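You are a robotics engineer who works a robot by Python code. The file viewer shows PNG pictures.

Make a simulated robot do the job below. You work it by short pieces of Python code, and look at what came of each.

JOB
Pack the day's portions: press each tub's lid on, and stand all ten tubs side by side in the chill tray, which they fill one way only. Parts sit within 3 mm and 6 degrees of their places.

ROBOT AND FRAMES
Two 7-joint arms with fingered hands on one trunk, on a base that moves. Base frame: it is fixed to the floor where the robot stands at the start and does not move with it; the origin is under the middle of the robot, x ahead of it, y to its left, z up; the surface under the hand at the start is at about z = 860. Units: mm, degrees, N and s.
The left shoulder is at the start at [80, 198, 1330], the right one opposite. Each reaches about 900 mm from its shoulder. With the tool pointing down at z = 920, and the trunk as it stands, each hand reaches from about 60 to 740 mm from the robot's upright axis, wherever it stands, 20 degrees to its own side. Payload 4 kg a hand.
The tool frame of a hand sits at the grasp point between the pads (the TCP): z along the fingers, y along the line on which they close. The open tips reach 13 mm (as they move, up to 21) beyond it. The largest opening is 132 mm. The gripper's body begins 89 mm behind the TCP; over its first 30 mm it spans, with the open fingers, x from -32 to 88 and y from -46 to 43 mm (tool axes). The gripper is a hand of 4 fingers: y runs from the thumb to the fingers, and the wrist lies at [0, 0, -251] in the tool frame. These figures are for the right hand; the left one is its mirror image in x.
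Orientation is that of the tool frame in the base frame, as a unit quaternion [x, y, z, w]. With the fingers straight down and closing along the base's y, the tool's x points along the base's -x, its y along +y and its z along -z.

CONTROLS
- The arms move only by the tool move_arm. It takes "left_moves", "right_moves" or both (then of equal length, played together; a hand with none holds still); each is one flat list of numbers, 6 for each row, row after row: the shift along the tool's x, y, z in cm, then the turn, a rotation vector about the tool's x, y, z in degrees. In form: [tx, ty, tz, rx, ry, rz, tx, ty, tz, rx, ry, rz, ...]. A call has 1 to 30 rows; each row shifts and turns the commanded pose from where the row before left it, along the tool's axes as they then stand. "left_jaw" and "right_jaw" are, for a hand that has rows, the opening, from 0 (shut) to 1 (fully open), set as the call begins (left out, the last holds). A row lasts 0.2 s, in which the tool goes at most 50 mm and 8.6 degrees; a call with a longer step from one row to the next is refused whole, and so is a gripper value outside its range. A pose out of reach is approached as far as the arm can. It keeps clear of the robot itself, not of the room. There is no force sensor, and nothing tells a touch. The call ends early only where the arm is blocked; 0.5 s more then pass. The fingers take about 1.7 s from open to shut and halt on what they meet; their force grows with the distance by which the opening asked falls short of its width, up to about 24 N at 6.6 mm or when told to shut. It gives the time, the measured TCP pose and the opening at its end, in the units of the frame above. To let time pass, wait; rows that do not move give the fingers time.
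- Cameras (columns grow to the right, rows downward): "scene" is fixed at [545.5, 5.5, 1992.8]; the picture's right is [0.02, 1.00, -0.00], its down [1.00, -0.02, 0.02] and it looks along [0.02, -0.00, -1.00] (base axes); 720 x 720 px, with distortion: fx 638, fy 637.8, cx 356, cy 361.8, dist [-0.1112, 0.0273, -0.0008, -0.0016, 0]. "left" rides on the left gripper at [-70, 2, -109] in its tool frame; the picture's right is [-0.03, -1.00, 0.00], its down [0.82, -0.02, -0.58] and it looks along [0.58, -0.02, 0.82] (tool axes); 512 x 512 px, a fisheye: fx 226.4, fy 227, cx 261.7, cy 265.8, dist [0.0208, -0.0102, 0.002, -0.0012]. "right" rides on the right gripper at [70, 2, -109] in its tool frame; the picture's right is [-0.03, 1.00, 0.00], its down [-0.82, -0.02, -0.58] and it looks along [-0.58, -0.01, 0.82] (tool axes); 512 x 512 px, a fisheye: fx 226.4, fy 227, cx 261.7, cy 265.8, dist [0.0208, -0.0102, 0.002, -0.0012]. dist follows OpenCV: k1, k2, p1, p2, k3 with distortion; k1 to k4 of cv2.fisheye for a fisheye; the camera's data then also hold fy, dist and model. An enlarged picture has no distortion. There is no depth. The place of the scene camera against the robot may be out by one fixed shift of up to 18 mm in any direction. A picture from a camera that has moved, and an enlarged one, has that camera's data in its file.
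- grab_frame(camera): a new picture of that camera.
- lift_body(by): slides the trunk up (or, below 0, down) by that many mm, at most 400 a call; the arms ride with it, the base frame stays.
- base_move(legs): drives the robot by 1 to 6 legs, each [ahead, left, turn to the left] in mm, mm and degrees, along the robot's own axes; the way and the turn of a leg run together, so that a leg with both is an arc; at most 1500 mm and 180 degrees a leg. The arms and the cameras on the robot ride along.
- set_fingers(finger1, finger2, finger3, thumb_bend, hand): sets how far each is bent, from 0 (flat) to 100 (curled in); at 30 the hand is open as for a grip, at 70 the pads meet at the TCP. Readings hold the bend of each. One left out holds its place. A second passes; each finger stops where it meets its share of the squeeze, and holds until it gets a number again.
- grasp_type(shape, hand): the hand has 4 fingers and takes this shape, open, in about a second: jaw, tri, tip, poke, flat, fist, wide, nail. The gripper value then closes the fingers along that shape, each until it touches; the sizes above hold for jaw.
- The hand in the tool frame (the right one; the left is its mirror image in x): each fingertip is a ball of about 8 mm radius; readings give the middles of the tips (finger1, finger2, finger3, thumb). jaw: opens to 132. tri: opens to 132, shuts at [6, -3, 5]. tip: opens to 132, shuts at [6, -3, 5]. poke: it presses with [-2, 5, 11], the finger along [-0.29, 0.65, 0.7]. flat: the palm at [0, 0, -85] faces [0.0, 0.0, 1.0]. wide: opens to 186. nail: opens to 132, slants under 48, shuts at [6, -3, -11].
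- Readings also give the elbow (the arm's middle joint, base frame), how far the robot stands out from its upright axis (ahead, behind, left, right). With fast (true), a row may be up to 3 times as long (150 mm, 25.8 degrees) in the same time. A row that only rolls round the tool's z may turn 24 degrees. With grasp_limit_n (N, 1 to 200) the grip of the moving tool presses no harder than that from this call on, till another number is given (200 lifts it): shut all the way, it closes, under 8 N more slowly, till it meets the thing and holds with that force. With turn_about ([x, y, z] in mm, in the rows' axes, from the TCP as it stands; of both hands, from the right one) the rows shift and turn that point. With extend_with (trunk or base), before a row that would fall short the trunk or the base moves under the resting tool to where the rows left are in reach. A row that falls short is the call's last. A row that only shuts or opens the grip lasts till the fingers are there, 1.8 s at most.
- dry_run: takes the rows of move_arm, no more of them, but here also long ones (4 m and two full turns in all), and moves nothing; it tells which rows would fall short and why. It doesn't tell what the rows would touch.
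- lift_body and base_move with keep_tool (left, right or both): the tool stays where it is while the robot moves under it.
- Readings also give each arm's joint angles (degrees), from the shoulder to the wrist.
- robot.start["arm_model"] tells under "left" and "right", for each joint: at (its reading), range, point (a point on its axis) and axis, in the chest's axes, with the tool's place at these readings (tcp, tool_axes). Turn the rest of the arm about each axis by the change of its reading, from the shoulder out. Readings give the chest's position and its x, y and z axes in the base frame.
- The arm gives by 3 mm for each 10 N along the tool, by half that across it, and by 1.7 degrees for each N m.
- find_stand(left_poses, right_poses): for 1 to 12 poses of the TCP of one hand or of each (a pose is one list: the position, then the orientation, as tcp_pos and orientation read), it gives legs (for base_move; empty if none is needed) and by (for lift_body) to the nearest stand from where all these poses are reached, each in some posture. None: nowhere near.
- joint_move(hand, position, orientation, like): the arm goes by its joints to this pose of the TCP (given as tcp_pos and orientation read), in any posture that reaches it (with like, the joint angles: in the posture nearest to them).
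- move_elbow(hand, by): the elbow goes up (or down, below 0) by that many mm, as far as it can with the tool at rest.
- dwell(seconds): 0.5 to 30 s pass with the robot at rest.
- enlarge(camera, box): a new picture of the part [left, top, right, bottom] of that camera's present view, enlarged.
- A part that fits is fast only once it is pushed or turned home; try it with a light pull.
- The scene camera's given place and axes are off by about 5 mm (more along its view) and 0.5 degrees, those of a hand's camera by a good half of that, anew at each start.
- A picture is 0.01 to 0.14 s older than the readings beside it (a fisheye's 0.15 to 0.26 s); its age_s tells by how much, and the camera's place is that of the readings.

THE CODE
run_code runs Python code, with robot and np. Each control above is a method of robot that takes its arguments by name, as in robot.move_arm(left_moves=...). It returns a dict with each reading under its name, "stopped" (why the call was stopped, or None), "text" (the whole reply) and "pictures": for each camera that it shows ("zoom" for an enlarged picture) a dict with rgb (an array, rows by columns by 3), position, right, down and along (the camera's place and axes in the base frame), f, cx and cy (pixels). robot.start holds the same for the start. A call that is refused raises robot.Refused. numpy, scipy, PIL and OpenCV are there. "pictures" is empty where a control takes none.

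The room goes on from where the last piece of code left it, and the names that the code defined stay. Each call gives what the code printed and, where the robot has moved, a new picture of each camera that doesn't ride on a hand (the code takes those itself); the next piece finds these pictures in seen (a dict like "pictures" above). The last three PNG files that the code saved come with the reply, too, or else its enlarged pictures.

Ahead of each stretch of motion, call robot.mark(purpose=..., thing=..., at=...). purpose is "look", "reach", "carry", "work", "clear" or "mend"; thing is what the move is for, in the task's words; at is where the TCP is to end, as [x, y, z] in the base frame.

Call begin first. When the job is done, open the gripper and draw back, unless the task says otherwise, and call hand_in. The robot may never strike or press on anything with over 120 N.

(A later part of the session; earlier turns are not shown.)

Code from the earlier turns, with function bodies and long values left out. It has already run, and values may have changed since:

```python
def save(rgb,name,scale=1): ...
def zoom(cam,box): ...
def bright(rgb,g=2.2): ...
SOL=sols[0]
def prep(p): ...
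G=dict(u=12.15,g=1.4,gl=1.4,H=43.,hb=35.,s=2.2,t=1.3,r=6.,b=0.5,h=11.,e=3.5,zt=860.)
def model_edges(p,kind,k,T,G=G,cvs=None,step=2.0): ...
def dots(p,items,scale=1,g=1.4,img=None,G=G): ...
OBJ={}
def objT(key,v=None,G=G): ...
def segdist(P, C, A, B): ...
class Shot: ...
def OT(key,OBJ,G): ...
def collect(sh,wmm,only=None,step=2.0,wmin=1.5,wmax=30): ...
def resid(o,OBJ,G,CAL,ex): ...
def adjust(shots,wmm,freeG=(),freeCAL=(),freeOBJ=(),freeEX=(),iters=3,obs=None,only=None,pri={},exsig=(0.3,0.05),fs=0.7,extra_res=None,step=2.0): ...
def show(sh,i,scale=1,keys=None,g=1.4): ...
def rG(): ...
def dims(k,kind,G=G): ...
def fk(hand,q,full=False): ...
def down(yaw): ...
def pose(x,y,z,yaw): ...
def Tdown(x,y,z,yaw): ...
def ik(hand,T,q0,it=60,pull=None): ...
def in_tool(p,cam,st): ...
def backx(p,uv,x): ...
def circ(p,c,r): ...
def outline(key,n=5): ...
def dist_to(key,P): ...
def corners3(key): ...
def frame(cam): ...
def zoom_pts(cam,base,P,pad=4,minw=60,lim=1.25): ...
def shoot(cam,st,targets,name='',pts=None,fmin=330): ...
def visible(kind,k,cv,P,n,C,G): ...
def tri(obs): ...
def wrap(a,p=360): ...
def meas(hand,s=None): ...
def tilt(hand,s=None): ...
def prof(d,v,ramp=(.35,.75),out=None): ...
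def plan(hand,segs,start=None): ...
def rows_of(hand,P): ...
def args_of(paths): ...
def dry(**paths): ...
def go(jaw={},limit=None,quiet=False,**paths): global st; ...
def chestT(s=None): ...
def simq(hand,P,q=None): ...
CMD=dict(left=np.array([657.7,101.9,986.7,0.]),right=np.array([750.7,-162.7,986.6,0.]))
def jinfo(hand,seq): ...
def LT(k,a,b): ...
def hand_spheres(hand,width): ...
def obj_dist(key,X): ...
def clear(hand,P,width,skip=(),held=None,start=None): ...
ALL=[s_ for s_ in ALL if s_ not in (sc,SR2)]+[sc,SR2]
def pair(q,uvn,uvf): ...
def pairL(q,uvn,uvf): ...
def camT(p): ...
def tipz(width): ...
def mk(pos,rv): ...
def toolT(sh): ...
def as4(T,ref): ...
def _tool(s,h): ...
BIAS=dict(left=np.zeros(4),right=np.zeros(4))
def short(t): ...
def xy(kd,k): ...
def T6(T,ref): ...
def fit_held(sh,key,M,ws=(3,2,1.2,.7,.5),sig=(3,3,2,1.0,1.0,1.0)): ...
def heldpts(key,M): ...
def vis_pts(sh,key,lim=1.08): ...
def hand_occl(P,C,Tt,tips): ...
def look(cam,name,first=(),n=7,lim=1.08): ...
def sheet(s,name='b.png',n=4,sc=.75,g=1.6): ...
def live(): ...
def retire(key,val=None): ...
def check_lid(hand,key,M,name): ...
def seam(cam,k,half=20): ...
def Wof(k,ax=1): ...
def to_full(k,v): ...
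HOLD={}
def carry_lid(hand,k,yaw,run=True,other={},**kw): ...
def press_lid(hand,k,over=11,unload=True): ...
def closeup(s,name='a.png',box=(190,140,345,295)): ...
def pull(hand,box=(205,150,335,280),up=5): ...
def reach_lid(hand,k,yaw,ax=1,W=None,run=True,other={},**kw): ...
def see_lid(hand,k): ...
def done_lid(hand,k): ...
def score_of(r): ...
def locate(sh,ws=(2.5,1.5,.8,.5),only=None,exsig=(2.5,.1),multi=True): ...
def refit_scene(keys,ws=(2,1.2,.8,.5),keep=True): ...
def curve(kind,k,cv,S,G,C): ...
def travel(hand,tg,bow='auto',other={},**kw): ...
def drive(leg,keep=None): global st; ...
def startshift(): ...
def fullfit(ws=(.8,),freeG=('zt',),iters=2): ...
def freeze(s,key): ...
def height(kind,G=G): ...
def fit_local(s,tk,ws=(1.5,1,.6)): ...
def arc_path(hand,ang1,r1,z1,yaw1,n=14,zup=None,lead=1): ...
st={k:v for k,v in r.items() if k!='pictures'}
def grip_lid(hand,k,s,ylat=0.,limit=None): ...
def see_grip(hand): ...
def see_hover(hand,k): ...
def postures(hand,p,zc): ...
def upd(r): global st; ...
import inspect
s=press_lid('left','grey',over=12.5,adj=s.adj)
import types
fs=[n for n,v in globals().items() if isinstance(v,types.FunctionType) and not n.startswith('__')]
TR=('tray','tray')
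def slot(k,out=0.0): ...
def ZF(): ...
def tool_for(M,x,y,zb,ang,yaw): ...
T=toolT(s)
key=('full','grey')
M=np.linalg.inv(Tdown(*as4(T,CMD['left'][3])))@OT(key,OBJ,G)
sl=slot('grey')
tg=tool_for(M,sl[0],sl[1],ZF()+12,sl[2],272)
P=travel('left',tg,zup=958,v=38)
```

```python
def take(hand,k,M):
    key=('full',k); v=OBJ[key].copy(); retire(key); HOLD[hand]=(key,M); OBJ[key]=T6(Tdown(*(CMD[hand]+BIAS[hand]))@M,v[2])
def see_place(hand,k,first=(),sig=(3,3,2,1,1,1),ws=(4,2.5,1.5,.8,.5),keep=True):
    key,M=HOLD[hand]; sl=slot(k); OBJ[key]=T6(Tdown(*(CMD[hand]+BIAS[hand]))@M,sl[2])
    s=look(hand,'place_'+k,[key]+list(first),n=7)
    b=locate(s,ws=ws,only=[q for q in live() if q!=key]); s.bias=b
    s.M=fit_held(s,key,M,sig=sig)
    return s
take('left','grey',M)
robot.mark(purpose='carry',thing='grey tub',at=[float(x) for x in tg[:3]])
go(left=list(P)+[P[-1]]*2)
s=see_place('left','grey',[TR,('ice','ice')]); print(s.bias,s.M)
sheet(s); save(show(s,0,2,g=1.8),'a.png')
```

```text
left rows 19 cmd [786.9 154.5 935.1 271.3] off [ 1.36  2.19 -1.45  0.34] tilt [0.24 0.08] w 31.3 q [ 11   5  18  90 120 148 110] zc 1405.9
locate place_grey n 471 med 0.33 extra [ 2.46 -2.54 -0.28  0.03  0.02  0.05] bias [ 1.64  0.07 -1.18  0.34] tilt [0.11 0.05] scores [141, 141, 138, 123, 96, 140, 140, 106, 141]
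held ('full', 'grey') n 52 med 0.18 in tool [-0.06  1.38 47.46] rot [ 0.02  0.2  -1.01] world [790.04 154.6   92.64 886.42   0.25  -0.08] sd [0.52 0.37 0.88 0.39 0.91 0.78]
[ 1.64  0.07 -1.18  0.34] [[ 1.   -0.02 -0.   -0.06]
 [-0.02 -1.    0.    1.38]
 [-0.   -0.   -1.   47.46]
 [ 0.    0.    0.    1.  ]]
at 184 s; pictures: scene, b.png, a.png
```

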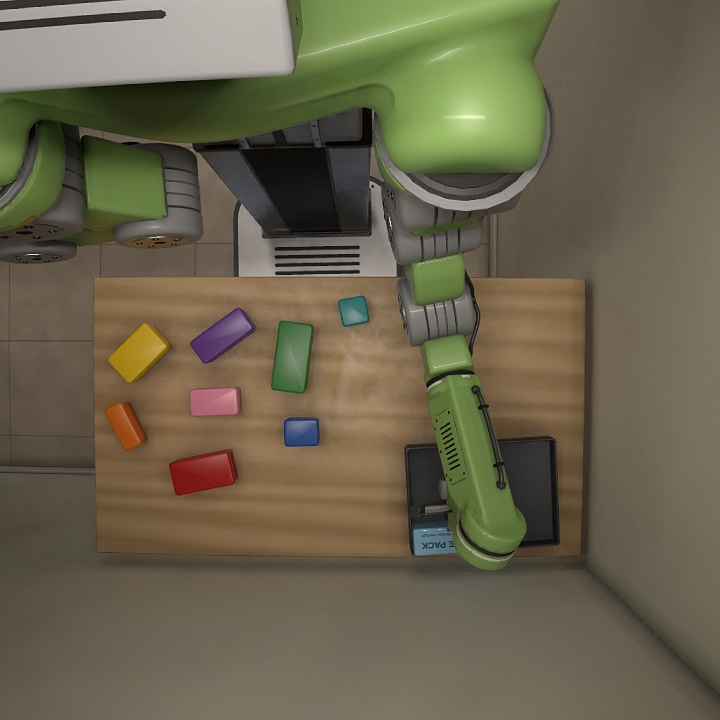

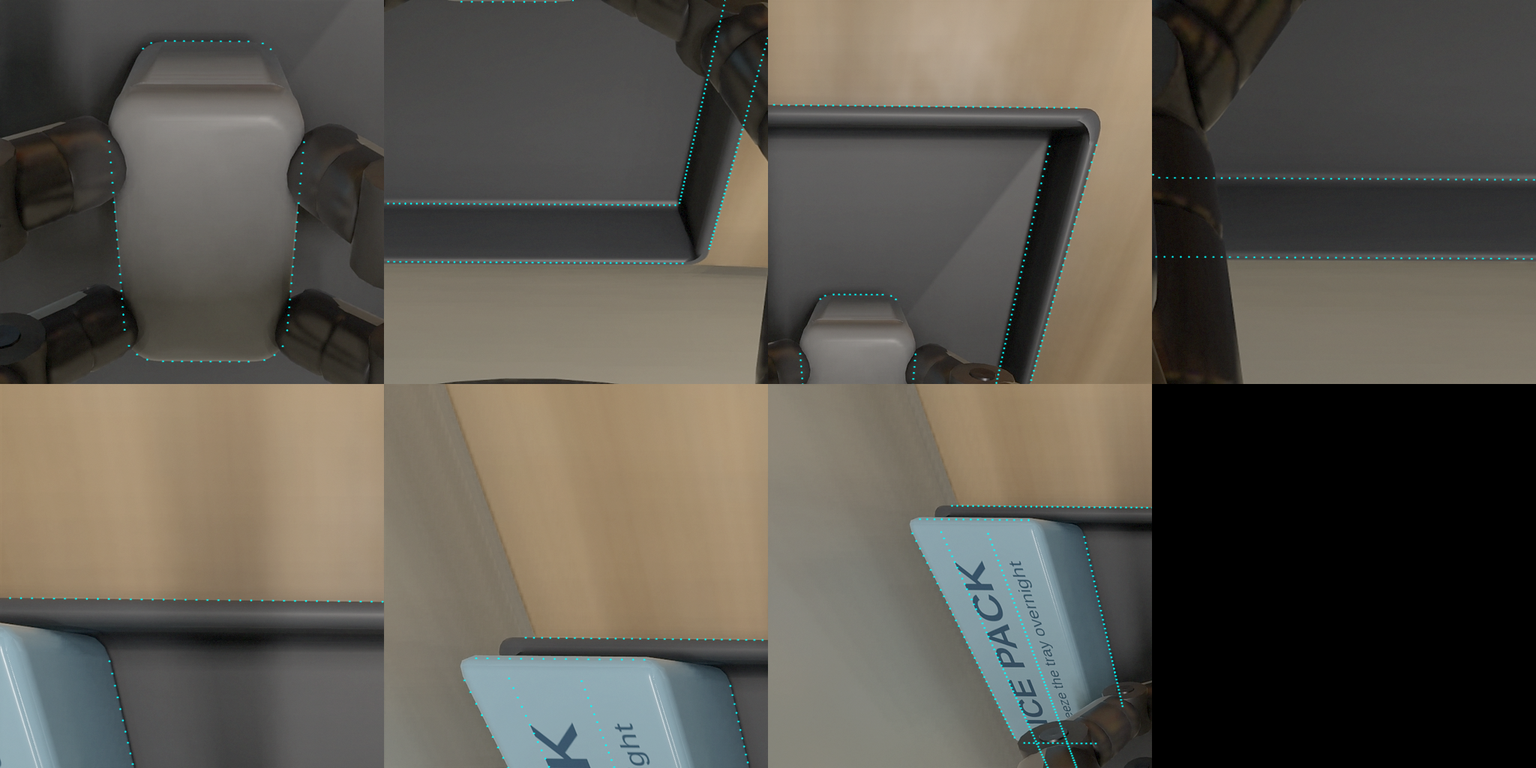

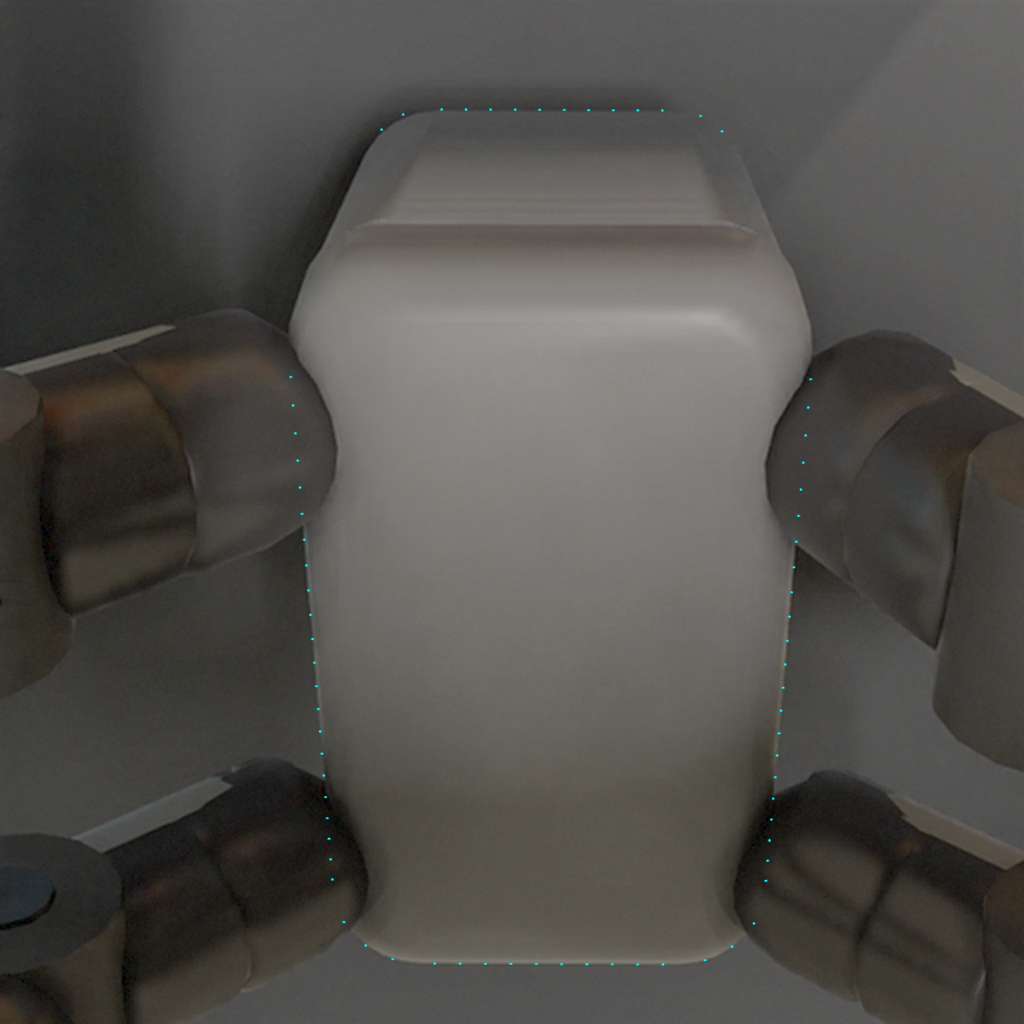

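```python
def keepshot(s,key):
    freeze(s,key); ALL.append(s)
def togo(s,hand,k,out=0.,zb=None):
    key,_=HOLD[hand]; sl=slot(k,out); T=toolT(s); W=T@s.M; m=(W@[0,0,22,1])[:3]; a=np.degrees(np.arctan2(W[1,0],W[0,0]))
    return np.array([sl[0]-m[0],sl[1]-m[1],(ZF() if zb is None else zb)+22-m[2],wrap(sl[2]-a,90)])
key=('full','grey'); HOLD['left']=(key,s.M); BIAS['left']=np.array(s.bias)
d=togo(s,'left','grey'); print(d.round(2)); keepshot(s,key)
c=CMD['left'].copy(); d[2]-=1.8
robot.mark(purpose='carry',thing='grey tub',at=[float(x) for x in (c+d+BIAS['left'])[:3]])
P=[c+d*[min(1,2*f),min(1,2*f),f,min(1,2*f)] for f in (.3,.6,.85,1,1,1)]
go(left=P)
s=see_place('left','grey',[TR,('ice','ice')]); print(togo(s,'left','grey').round(2))
sheet(s); save(show(s,0,1.5,g=1.8),'a.png')
```

```text
[  0.37   0.84 -10.39  -0.18]
left rows 6 cmd [787.3 155.4 922.9 271.1] off [2.79 1.94 1.14 0.52] tilt [0.24 0.08] w 31.4 q [ 11   6  16  89 123 144 114] zc 1405.9
locate place_grey n 420 med 0.22 extra [-0.82 -0.98 -0.67  0.    0.01  0.04] bias [ 2.2  -0.29 -0.58  0.54] tilt [ 0.17 -0.03] scores [136, 136, 136, 109, 80, 137, 116, 97, 137]
held ('full', 'grey') n 53 med 0.17 in tool [-0.07  1.39 47.45] rot [ 0.08  0.14 -1.02] world [791.04 155.01  92.66 874.83   0.1   -0.09] sd [0.51 0.41 0.86 0.41 0.93 0.76]
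[-0.62  0.37  1.19 -0.21]
at 185 s; pictures: scene, b.png, a.png
```

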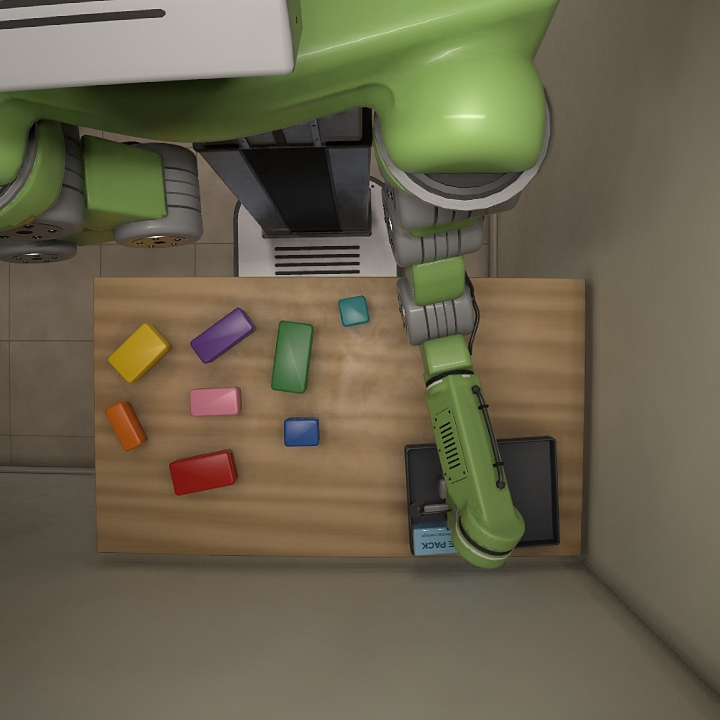

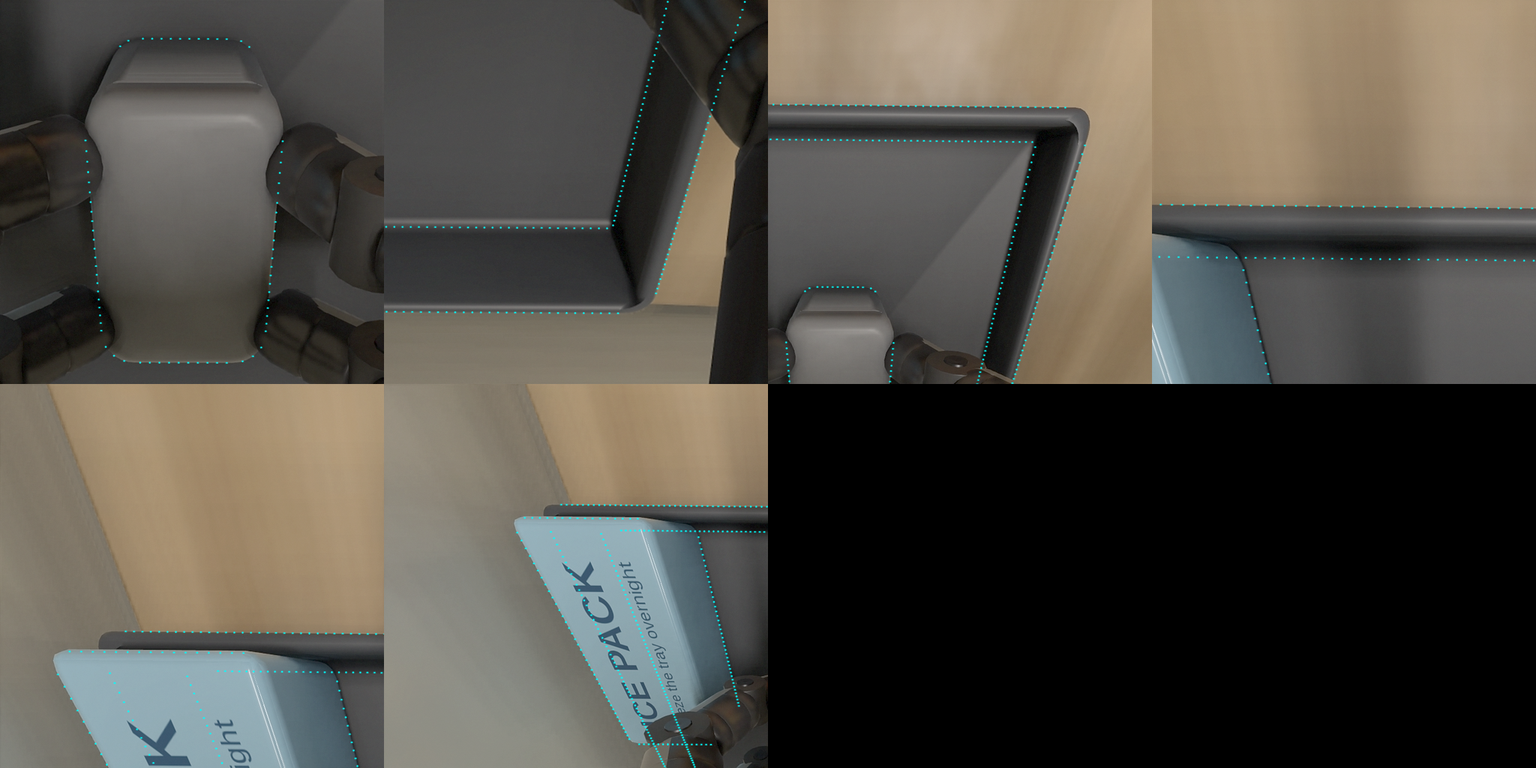

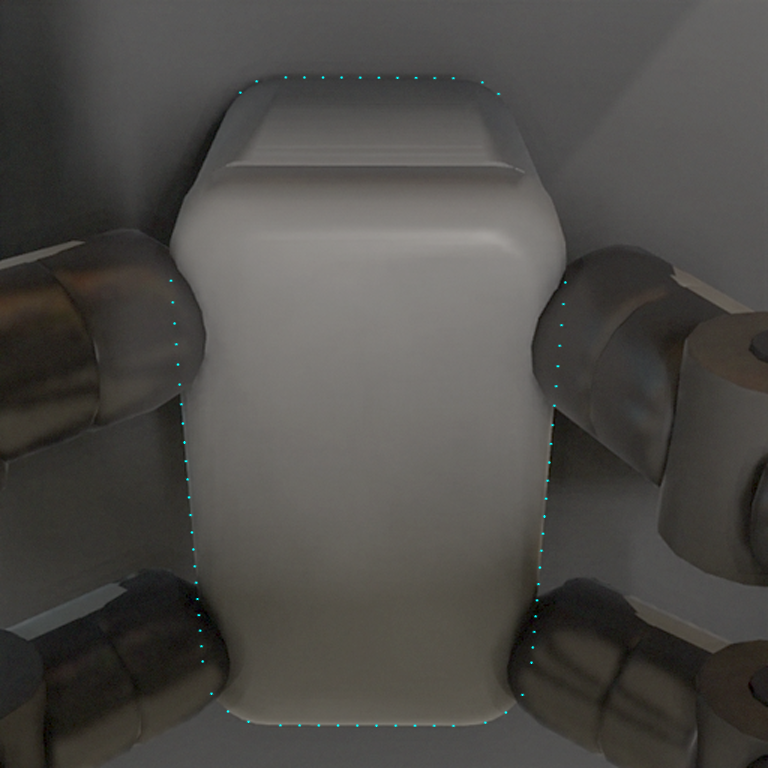

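```python
keepshot(s,key); sg=s
IC=('ice','ice')
t0=OBJ[TR].copy(); i0=OBJ[IC].copy(); g0=dict(G)
import time; t=time.time()
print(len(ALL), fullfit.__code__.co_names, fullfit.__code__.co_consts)
print([ (x.name) for x in ALL][-12:])
print(sg.pics[0].keys(), sg.base.keys() if hasattr(sg,'base') else None, vars(sg).keys())
save(bright(sg.pics[1]['rgb'],2.2) if False else show(sg,1,2,g=2.4),'a.png')
save(show(sg,2,2,g=2.4),'b.png')
```

```text
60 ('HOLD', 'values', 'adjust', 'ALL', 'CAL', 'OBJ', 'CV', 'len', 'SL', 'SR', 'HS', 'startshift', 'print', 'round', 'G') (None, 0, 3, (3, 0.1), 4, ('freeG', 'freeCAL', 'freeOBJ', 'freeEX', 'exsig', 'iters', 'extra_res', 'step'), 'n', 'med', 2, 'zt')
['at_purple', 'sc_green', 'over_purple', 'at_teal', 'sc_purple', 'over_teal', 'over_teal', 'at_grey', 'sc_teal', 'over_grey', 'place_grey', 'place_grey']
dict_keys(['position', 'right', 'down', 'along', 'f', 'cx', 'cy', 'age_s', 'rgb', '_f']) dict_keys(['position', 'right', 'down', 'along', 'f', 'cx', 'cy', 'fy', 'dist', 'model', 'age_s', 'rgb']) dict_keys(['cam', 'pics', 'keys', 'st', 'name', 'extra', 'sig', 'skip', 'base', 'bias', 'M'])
at 185 s; pictures: a.png, b.png
```

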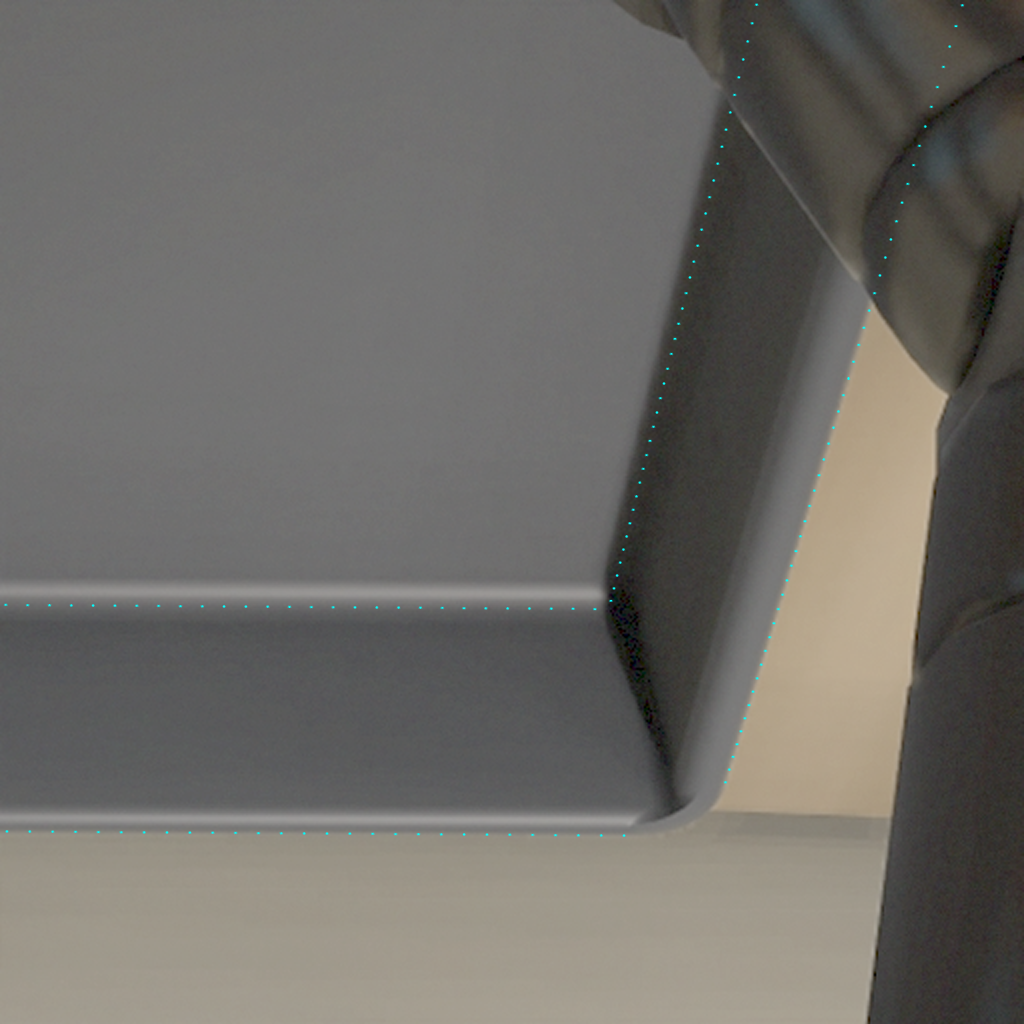

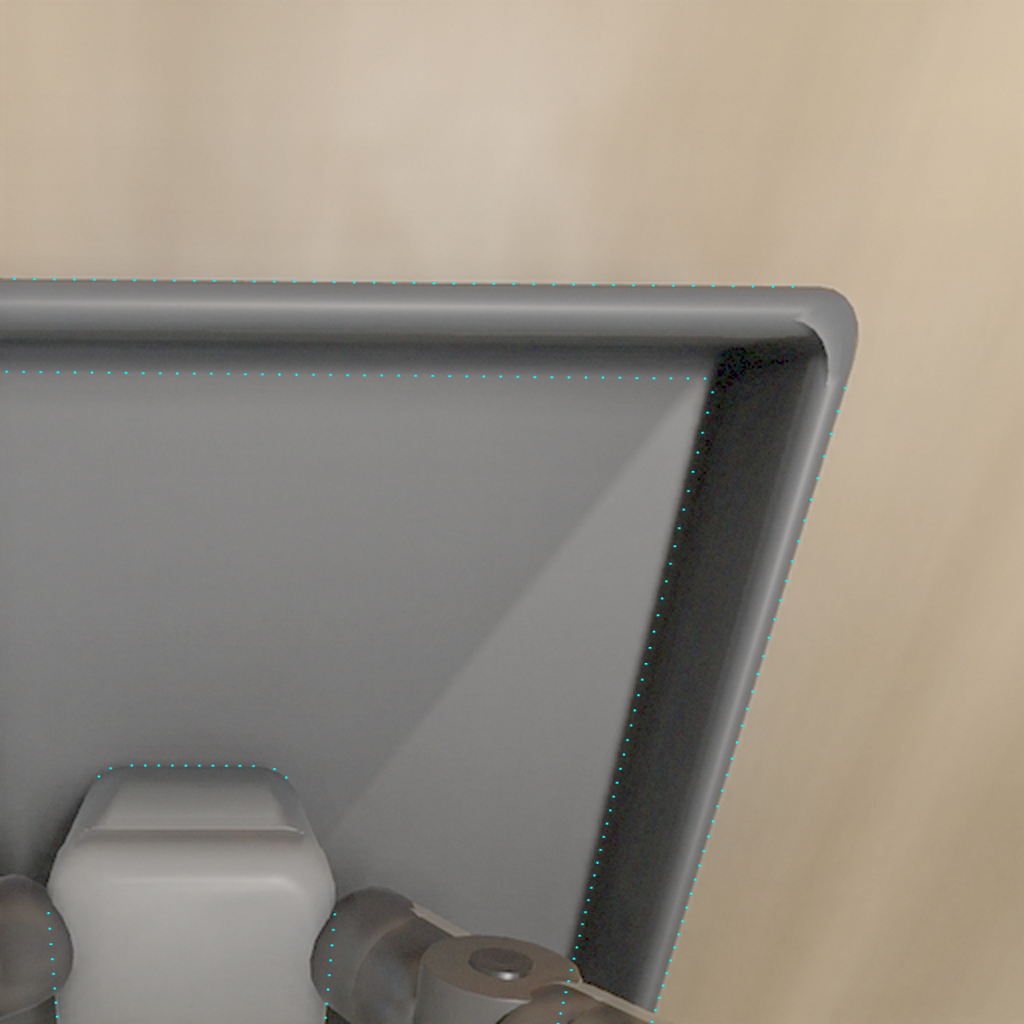

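```python
ZT=lambda: G['zt']+height('full')
def setdown(hand,k,v):
    key,M=HOLD.pop(hand); OBJ[key]=np.array([v[0],v[1],v[2],ZFL,0,0.])
def reach_full(hand,k,yaw,ax=1,extra=22,run=True,zh=27,**kw):
    key=('full',k); v=OBJ[key]; yaw=yaw+wrap(v[2]+(0 if ax==1 else 90)-yaw,180 if k!='teal' else 90)
    W=min(dims(k,'full')[ax]+extra,132); tg=np.array([v[0],v[1],ZT()+zh,yaw])
    P=travel(hand,tg,**kw); P=np.array(list(P)+[P[-1]]*2)
    print('W',round(W,1),'rows',len(P),short(dry(**{hand:P})),clear(hand,P[kw.get('lead',0)+2:],W))
    print('at grip',clear(hand,[tg-BIAS[hand]-[0,0,zh-3,0]],W,start=tg-BIAS[hand]))
    if run:
        robot.mark(purpose='reach',thing=k+' tub',at=[float(x) for x in tg[:3]]); go(**{hand:P},jaw={hand:W})
    return P,W
ZFL=874.9
print(dims('green','full'))
setdown('left','grey',[791.04,155.01,92.66]); BIAS['left']=np.array([1.8,0.2,-1.0,0.35])
P,W=reach_full('left','green',172,run=False,zup=952,lead=1); print(P.round(1))
```

```text
(np.float64(118.65955721513683), np.float64(58.65790525014844))
W 80.7 rows 21 every row is in reach {'ice_ice': 16.7, 'grey_full': 17.1, 'green_full': 21.2, 'tray_tray': 24.7}
at grip {'green_full': 10.4, 'purple_full': 19.8, 'teal_full': 45.2, 'pink_full': 52.2}
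[[ 787.3  155.4  922.9  271.1]
 [ 787.3  155.4  927.5  271.1]
 [ 787.3  155.4  937.4  271.1]
 [ 780.9  147.5  947.4  268.2]
 [ 767.2  130.5  952.   262.1]
 [ 748.9  107.9  952.   253.9]
 [ 730.5   85.4  952.   245.7]
 [ 712.2   62.8  952.   237.6]
 [ 693.9   40.2  952.   229.4]
 [ 675.6   17.6  952.   221.2]
 [ 657.3   -5.   952.   213. ]
 [ 639.   -27.5  952.   204.8]
 [ 620.7  -50.1  952.   196.7]
 [ 602.4  -72.7  952.   188.5]
 [ 584.   -95.3  952.   180.3]
 [ 570.3 -112.2  947.9  174.2]
 [ 563.9 -120.1  939.8  171.3]
 [ 563.9 -120.1  933.7  171.3]
 [ 563.9 -120.1  931.2  171.3]
 [ 563.9 -120.1  931.2  171.3]
 [ 563.9 -120.1  931.2  171.3]]
at 185 s; pictures: scene
```

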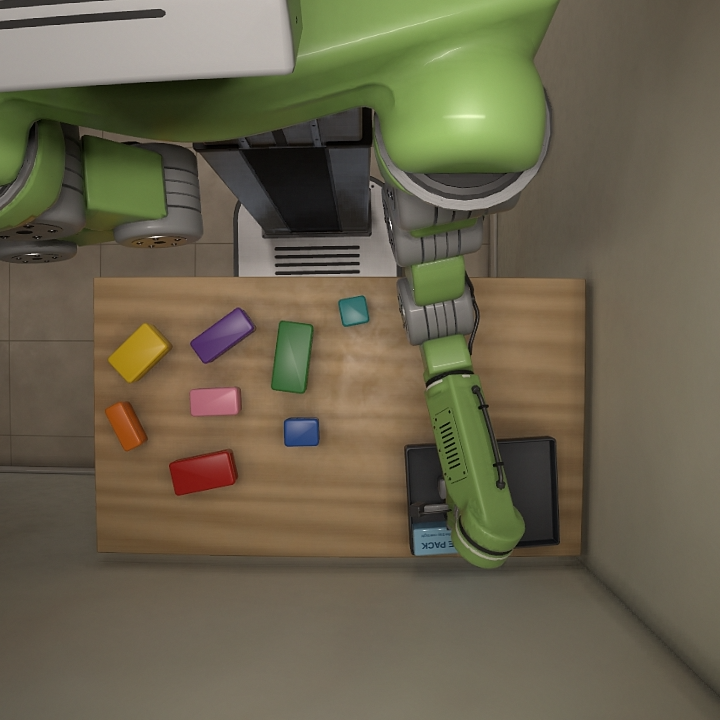

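```python
def see_full(hand,k,first=()):
    key=('full',k); s=look(hand,'at_'+k,[key]+list(first),n=6)
    s.bias=locate(s,ws=(4,2.5,1.5,.8,.5)); s.adj=fit_local(s,key); return s
P,W=reach_full('left','green',172,zup=952,lead=1)
s=see_full('left','green'); sheet(s)
```

```text
W 80.7 rows 21 every row is in reach {'ice_ice': 16.7, 'grey_full': 17.1, 'green_full': 21.2, 'tray_tray': 24.7}
at grip {'green_full': 10.4, 'purple_full': 19.8, 'teal_full': 45.2, 'pink_full': 52.2}
left rows 21 cmd [ 563.9 -120.1  931.2  171.3] off [ 3.19  0.33  0.03 -0.02] tilt [ 0.11 -0.12] w 77.8 q [-47 -27  31 107 124 143  73] zc 1422.7
locate at_green n 650 med 0.5 extra [-2.04  0.68 -0.2   0.04 -0.04  0.01] bias [ 1.02  0.6  -0.34  0.11] tilt [ 0.18 -0.07] scores [174, 174, 174, 174, 175, 175, 168, 171, 175]
local ('full', 'green') [ 0.06 -0.02  0.  ] n 176 med 0.59
at 191 s; pictures: scene, b.png
```

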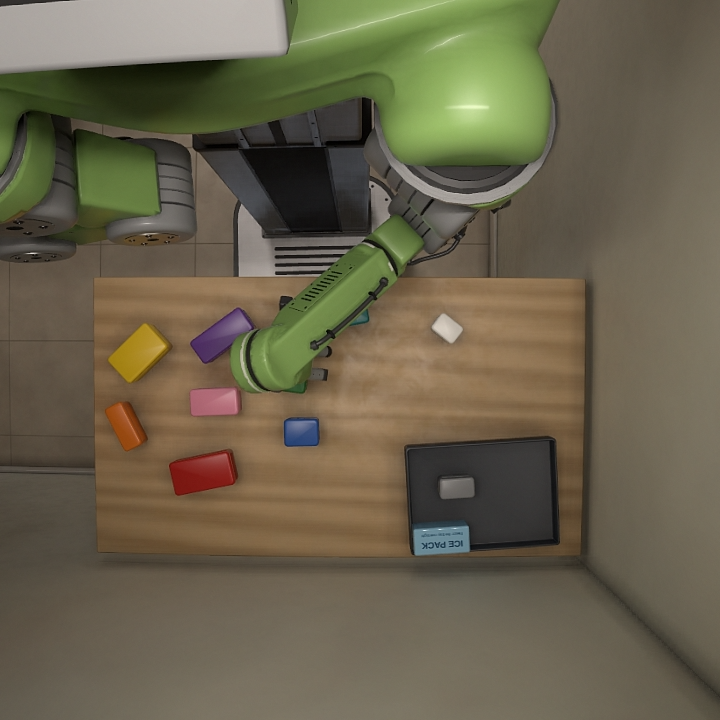

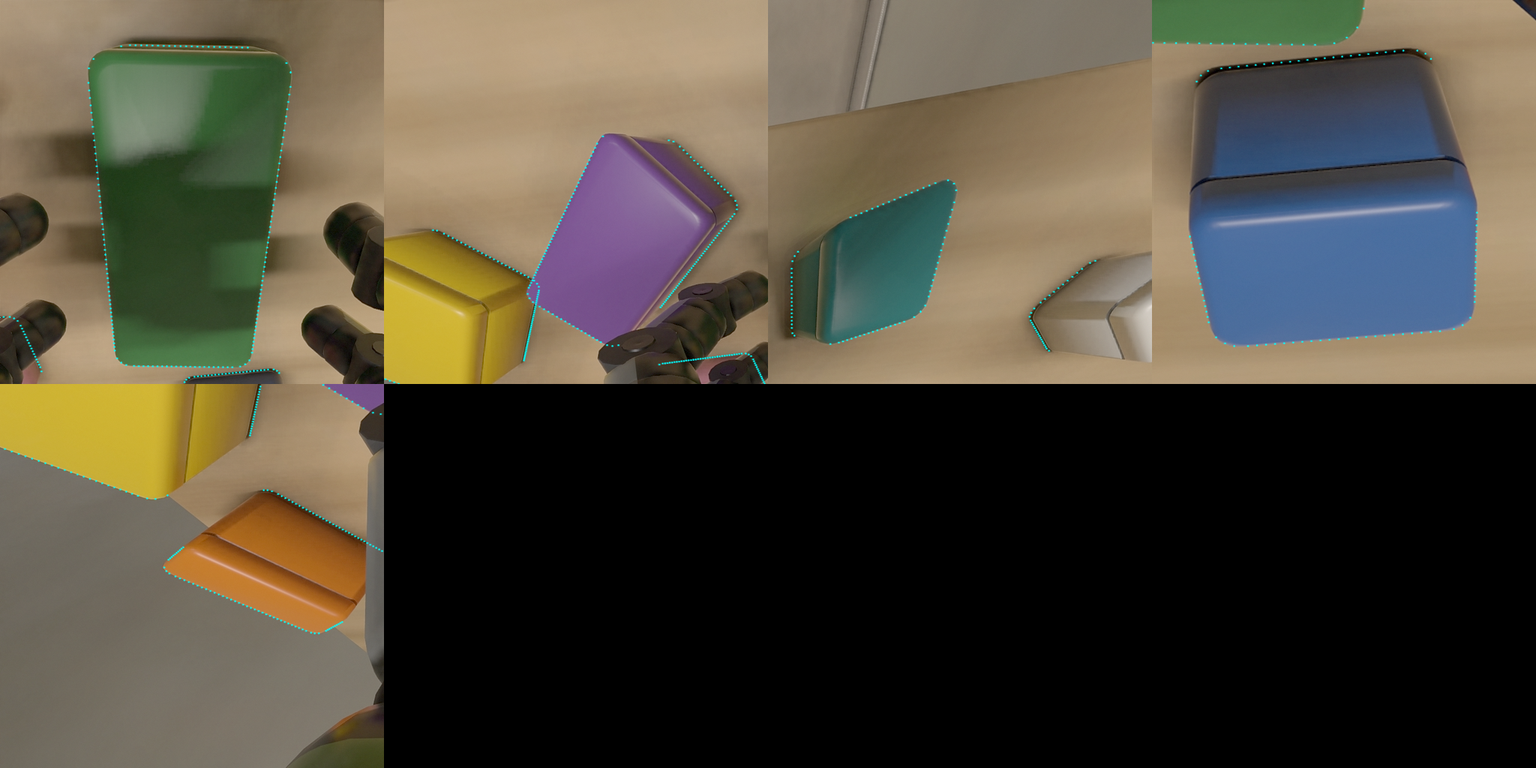

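```python
def grip_full(hand,k,s,ztop=3.3,ylat=1.2,limit=None,off=(0,0)):
    key=('full',k); T=toolT(s); me=as4(T,CMD[hand][3]); v=OBJ[key][:3]+s.adj[:3]
    tg=np.array([v[0],v[1],ZT()+ztop,me[3]+wrap(v[2]-me[3],90)]); tg[:2]-=(Tdown(*tg)[:2,:2]@[off[0],ylat+off[1]])
    d=tg-me; c=CMD[hand].copy(); assert s.ok and np.abs(d[:2]).max()<8,d
    f=np.cumsum(prof(-d[2],10,(.5,),(.25,.6)))
    go(**{hand:[c+d*[min(1,2.5*x+.3),min(1,2.5*x+.3),x,min(1,2.5*x+.3)] for x in f]},quiet=True)
    go(**{hand:[CMD[hand]]*2},jaw={hand:0},limit=limit); print(st[hand+'_fingertips'])
    BIAS[hand]=np.array(s.bias); OBJ[key][:3]=v
    M=np.linalg.inv(Tdown(*tg))@OT(key,OBJ,G); take(hand,k,M); return M
def carry_full(hand,k,yaw,zb,zup=978,run=True,out=.2,**kw):
    key,M=HOLD[hand]; sl=slot(k,out); tg=tool_for(M,sl[0],sl[1],zb,sl[2],yaw)
    P=travel(hand,tg,zup=zup,**kw); P=np.array(list(P)+[P[-1]]*2)
    print('rows',len(P),short(dry(**{hand:P})),clear(hand,P,st[hand+'_gripper_width'],skip=[key],held=heldpts(key,M)))
    if run:
        robot.mark(purpose='carry',thing=k+' tub',at=[float(x) for x in tg[:3]]); go(**{hand:P})
    return P
M=grip_full('left','green',s)
P=carry_full('left','green',182,905,run=False,v=40); print(P.round(1))
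s=look('left','grip',[('full','green')],n=1); sheet(s)
```

```text
Traceback (most recent call last):
  File "code103", line 18, in <module>
    M=grip_full('left','green',s)
  File "code103", line 5, in grip_full
    d=tg-me; c=CMD[hand].copy(); assert s.ok and np.abs(d[:2]).max()<8,d
                                        ^^^^
AttributeError: 'Shot' object has no attribute 'ok'
at 191 s; pictures: none, as the robot has not moved
```

```python
def see_full(hand,k,first=()):
    key=('full',k); s=look(hand,'at_'+k,[key]+list(first),n=6)
    s.bias=locate(s,ws=(4,2.5,1.5,.8,.5)); s.adj=fit_local(s,key); s.ok=np.abs(s.adj[:3]).max()<1.0 and np.abs(s.bias-BIAS[hand]).max()<3.5; return s
s.ok=True
M=grip_full('left','green',s)
P=carry_full('left','green',182,905,run=False,v=40); print(P.round(1))
s=look('left','grip',[('full','green')],n=1); sheet(s)
```

```text
left rows 2 cmd [ 564.9 -119.4  906.8  171.5] off [ 2.77 -0.44  0.59  0.3 ] tilt [ 0.23 -0.02] w 53.1 q [-47 -25  26 106 129 136  78] zc 1422.6
[[-17.4, 33.8, 4.7], [18.6, 34.3, 5.0], [18.5, -34.0, 4.8], [-19.5, -34.1, 5.4]]
rows 23 every row is in reach {'tray_tray': 10.1, 'grey_full': 11.2, 'ice_ice': 27.6, 'blue_full': 27.7}
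[[ 564.9 -119.4  912.7  171.5]
 [ 564.9 -119.4  925.5  171.5]
 [ 564.9 -119.4  942.4  171.5]
 [ 564.9 -119.4  959.4  171.5]
 [ 572.1 -108.2  972.1  171.8]
 [ 587.6  -84.2  978.   172.4]
 [ 608.3  -52.3  978.   173.3]
 [ 628.9  -20.3  978.   174.1]
 [ 649.5   11.6  978.   174.9]
 [ 670.2   43.6  978.   175.7]
 [ 690.8   75.5  978.   176.5]
 [ 711.4  107.5  978.   177.4]
 [ 732.1  139.4  978.   178.2]
 [ 752.7  171.4  978.   179. ]
 [ 773.3  203.3  978.   179.8]
 [ 794.   235.3  978.   180.6]
 [ 814.6  267.2  978.   181.4]
 [ 830.1  291.2  973.1  182.1]
 [ 837.3  302.3  963.3  182.3]
 [ 837.3  302.3  956.   182.3]
 [ 837.3  302.3  952.9  182.3]
 [ 837.3  302.3  952.9  182.3]
 [ 837.3  302.3  952.9  182.3]]
at 194 s; pictures: scene, b.png
```

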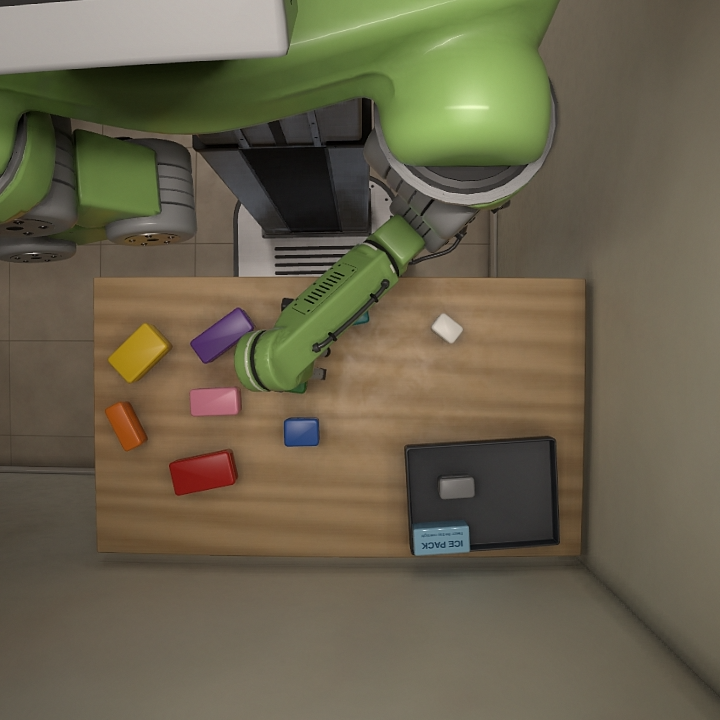

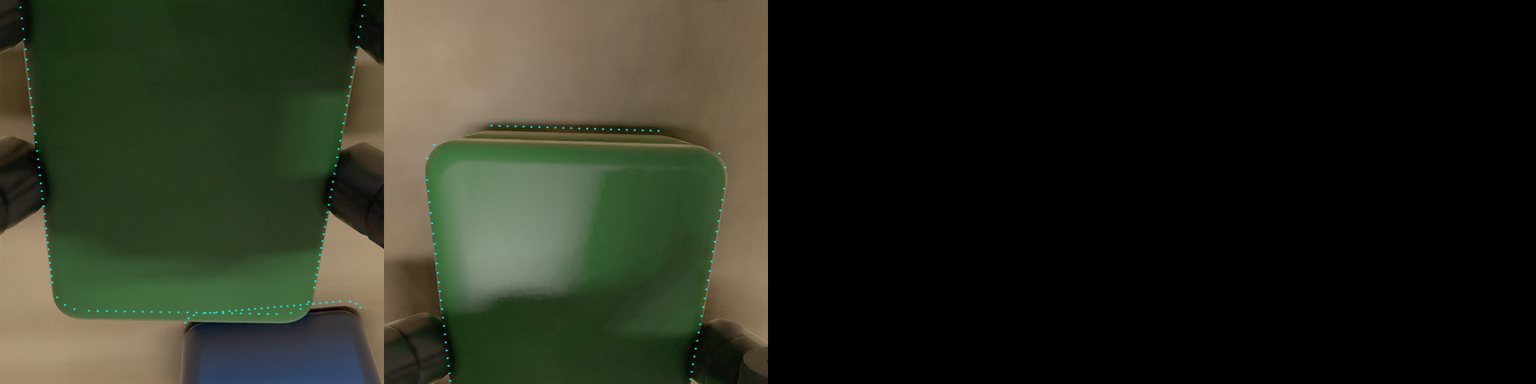

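```python
P=carry_full('left','green',182,905,v=40)
s=see_place('left','green',[TR,('full','grey'),IC]); print(togo(s,'left','green',.2,ZFL).round(2))
sheet(s); save(bright(s.base['rgb'],1.5) if False else show(s,0,1.5,g=1.8),'a.png')
```

```text
rows 23 every row is in reach {'tray_tray': 10.1, 'grey_full': 11.2, 'ice_ice': 27.6, 'blue_full': 27.7}
left rows 23 cmd [837.3 302.3 952.9 182.3] off [ 2.01  2.06 -2.13  0.06] tilt [0. 0.] w 52.9 q [ 26  18  28  56 134 128  20] zc 1423.3
locate place_green n 843 med 0.19 extra [ 1.43  0.67 -0.59  0.01 -0.   -0.04] bias [ 0.96  2.62 -2.29  0.1 ] tilt [-0.07  0.11] scores [251, 266, 209, 131, 312, 268, 200, 267, 244]
held ('full', 'green') n 112 med 0.29 in tool [ 0.48  1.04 48.05] rot [-0.05 -0.19  0.11] world [838.72 304.03   2.34 902.58   0.05   0.26] sd [0.22 0.21 0.07 0.15 0.35 0.25]
[ -0.46  -2.28 -27.68   0.12]
at 199 s; pictures: scene, b.png, a.png
```

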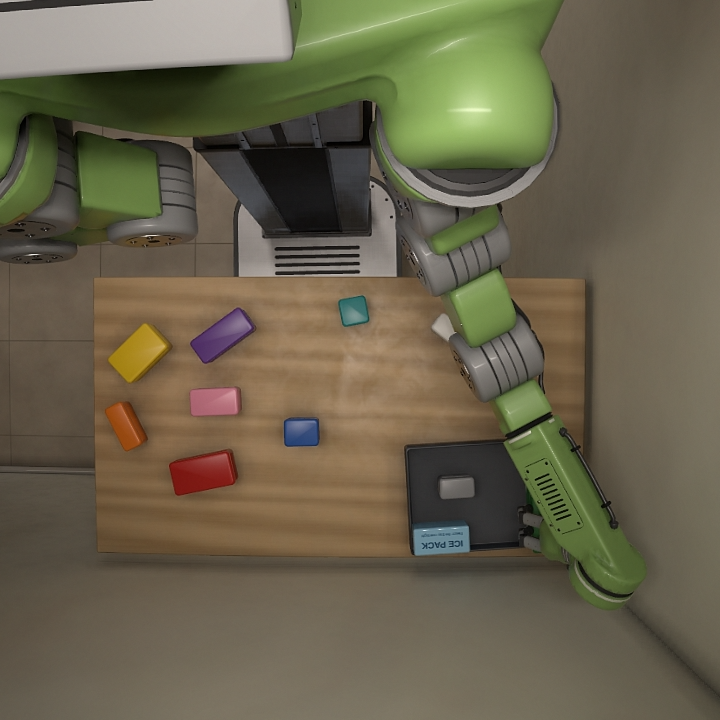

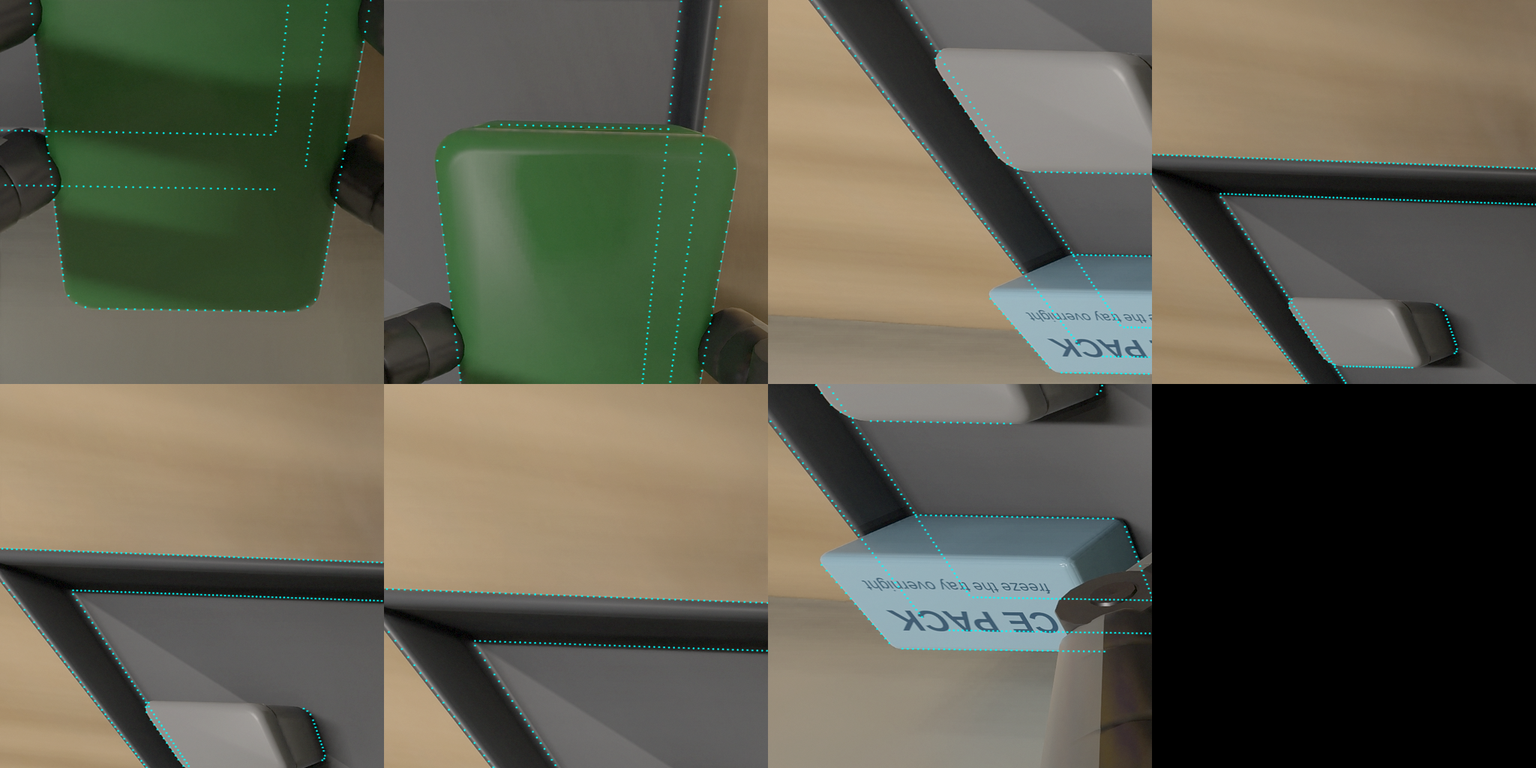

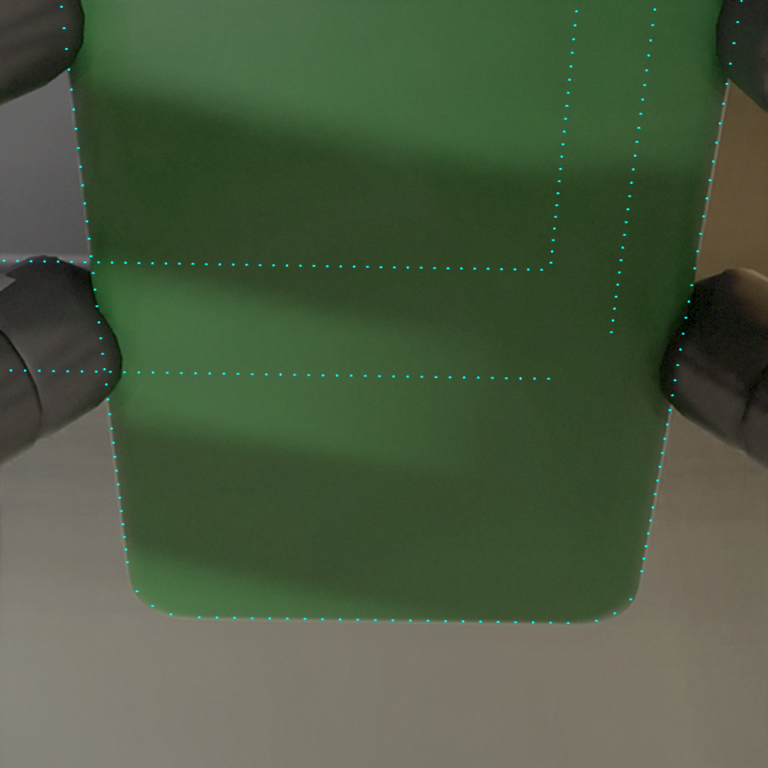

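```python
def see_place(hand,k,first=(),sig=(3,3,2,1,1,1),ws=(3,2,1.2,.8,.5),n=6):
    key,M=HOLD[hand]; sl=slot(k); OBJ[key]=T6(Tdown(*(CMD[hand]+BIAS[hand]))@M,sl[2])
    s=look(hand,'place_'+k,[key]+list(first),n=n)
    s.pics+= [zoom(hand,b) for b in ([120,100,270,250],[255,100,405,250],[120,235,270,385],[255,235,405,385])]
    s.bias=np.array(locate(s,ws=ws,only=[q for q in live() if q!=key]))
    s.M=fit_held(s,key,M,sig=sig)
    return s
def accept(s,hand):
    key=HOLD[hand][0]; HOLD[hand]=(key,s.M); BIAS[hand]=s.bias.copy(); keepshot(s,key)
def lower(hand,k,s,zb,out=.2,first=3.,v=9,wait=2,add=(0,0,0,0)):
    """sideways first (sinking only `first` mm), then straight down till the bottom is at zb"""
    d=togo(s,hand,k,out,zb)+np.array(add); accept(s,hand); c=CMD[hand].copy(); H=-d[2]; P=[]
    lat=np.array([d[0],d[1],0,d[3]])
    if H>first+4:
        P+=[c+lat*.7-[0,0,first*.3,0],c+lat-[0,0,first,0]]
        P+=[c+lat-[0,0,first+(H-first)*x,0] for x in np.cumsum(prof(H-first,v,(.55,),(.3,.65)))]
    else: P+=[c+lat*.7-[0,0,H*.3,0],c+lat-[0,0,H*.7,0],c+lat-[0,0,H,0]]
    robot.mark(purpose='carry',thing=k+' tub',at=[float(x) for x in (P[-1]+BIAS[hand])[:3]])
    print('d',d.round(2)); go(**{hand:P+[P[-1]]*wait})
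s.bias=np.array(s.bias)
lower('left','green',s,ZFL+9)
s=see_place('left','green',[TR,('full','grey'),IC]); print(togo(s,'left','green',.2,ZFL).round(2))
sheet(s)
```

```text
d [ -0.46  -2.28 -18.68   0.12]
left rows 8 cmd [836.8 300.1 934.2 182.5] off [ 0.47  1.34 -1.35 -0.06] tilt [-0.11 -0.  ] w 52.9 q [ 26  19  26  55 137 124  23] zc 1423.3
locate place_green n 522 med 0.29 extra [-0.15 -0.23 -1.27  0.09  0.01  0.02] bias [ 0.5   2.34 -1.94 -0.02] tilt [-0.03  0.19] scores [152, 152, 150, 89, 123, 137, 97, 141, 146]
held ('full', 'green') n 236 med 0.38 in tool [ 0.26  1.01 47.97] rot [0.03 0.09 0.11] world [837.6  301.57   2.33 884.33   0.22  -0.05] sd [0.18 0.18 0.06 0.13 0.29 0.21]
[ 0.78  0.25 -9.43  0.12]
at 201 s; pictures: scene, b.png
```

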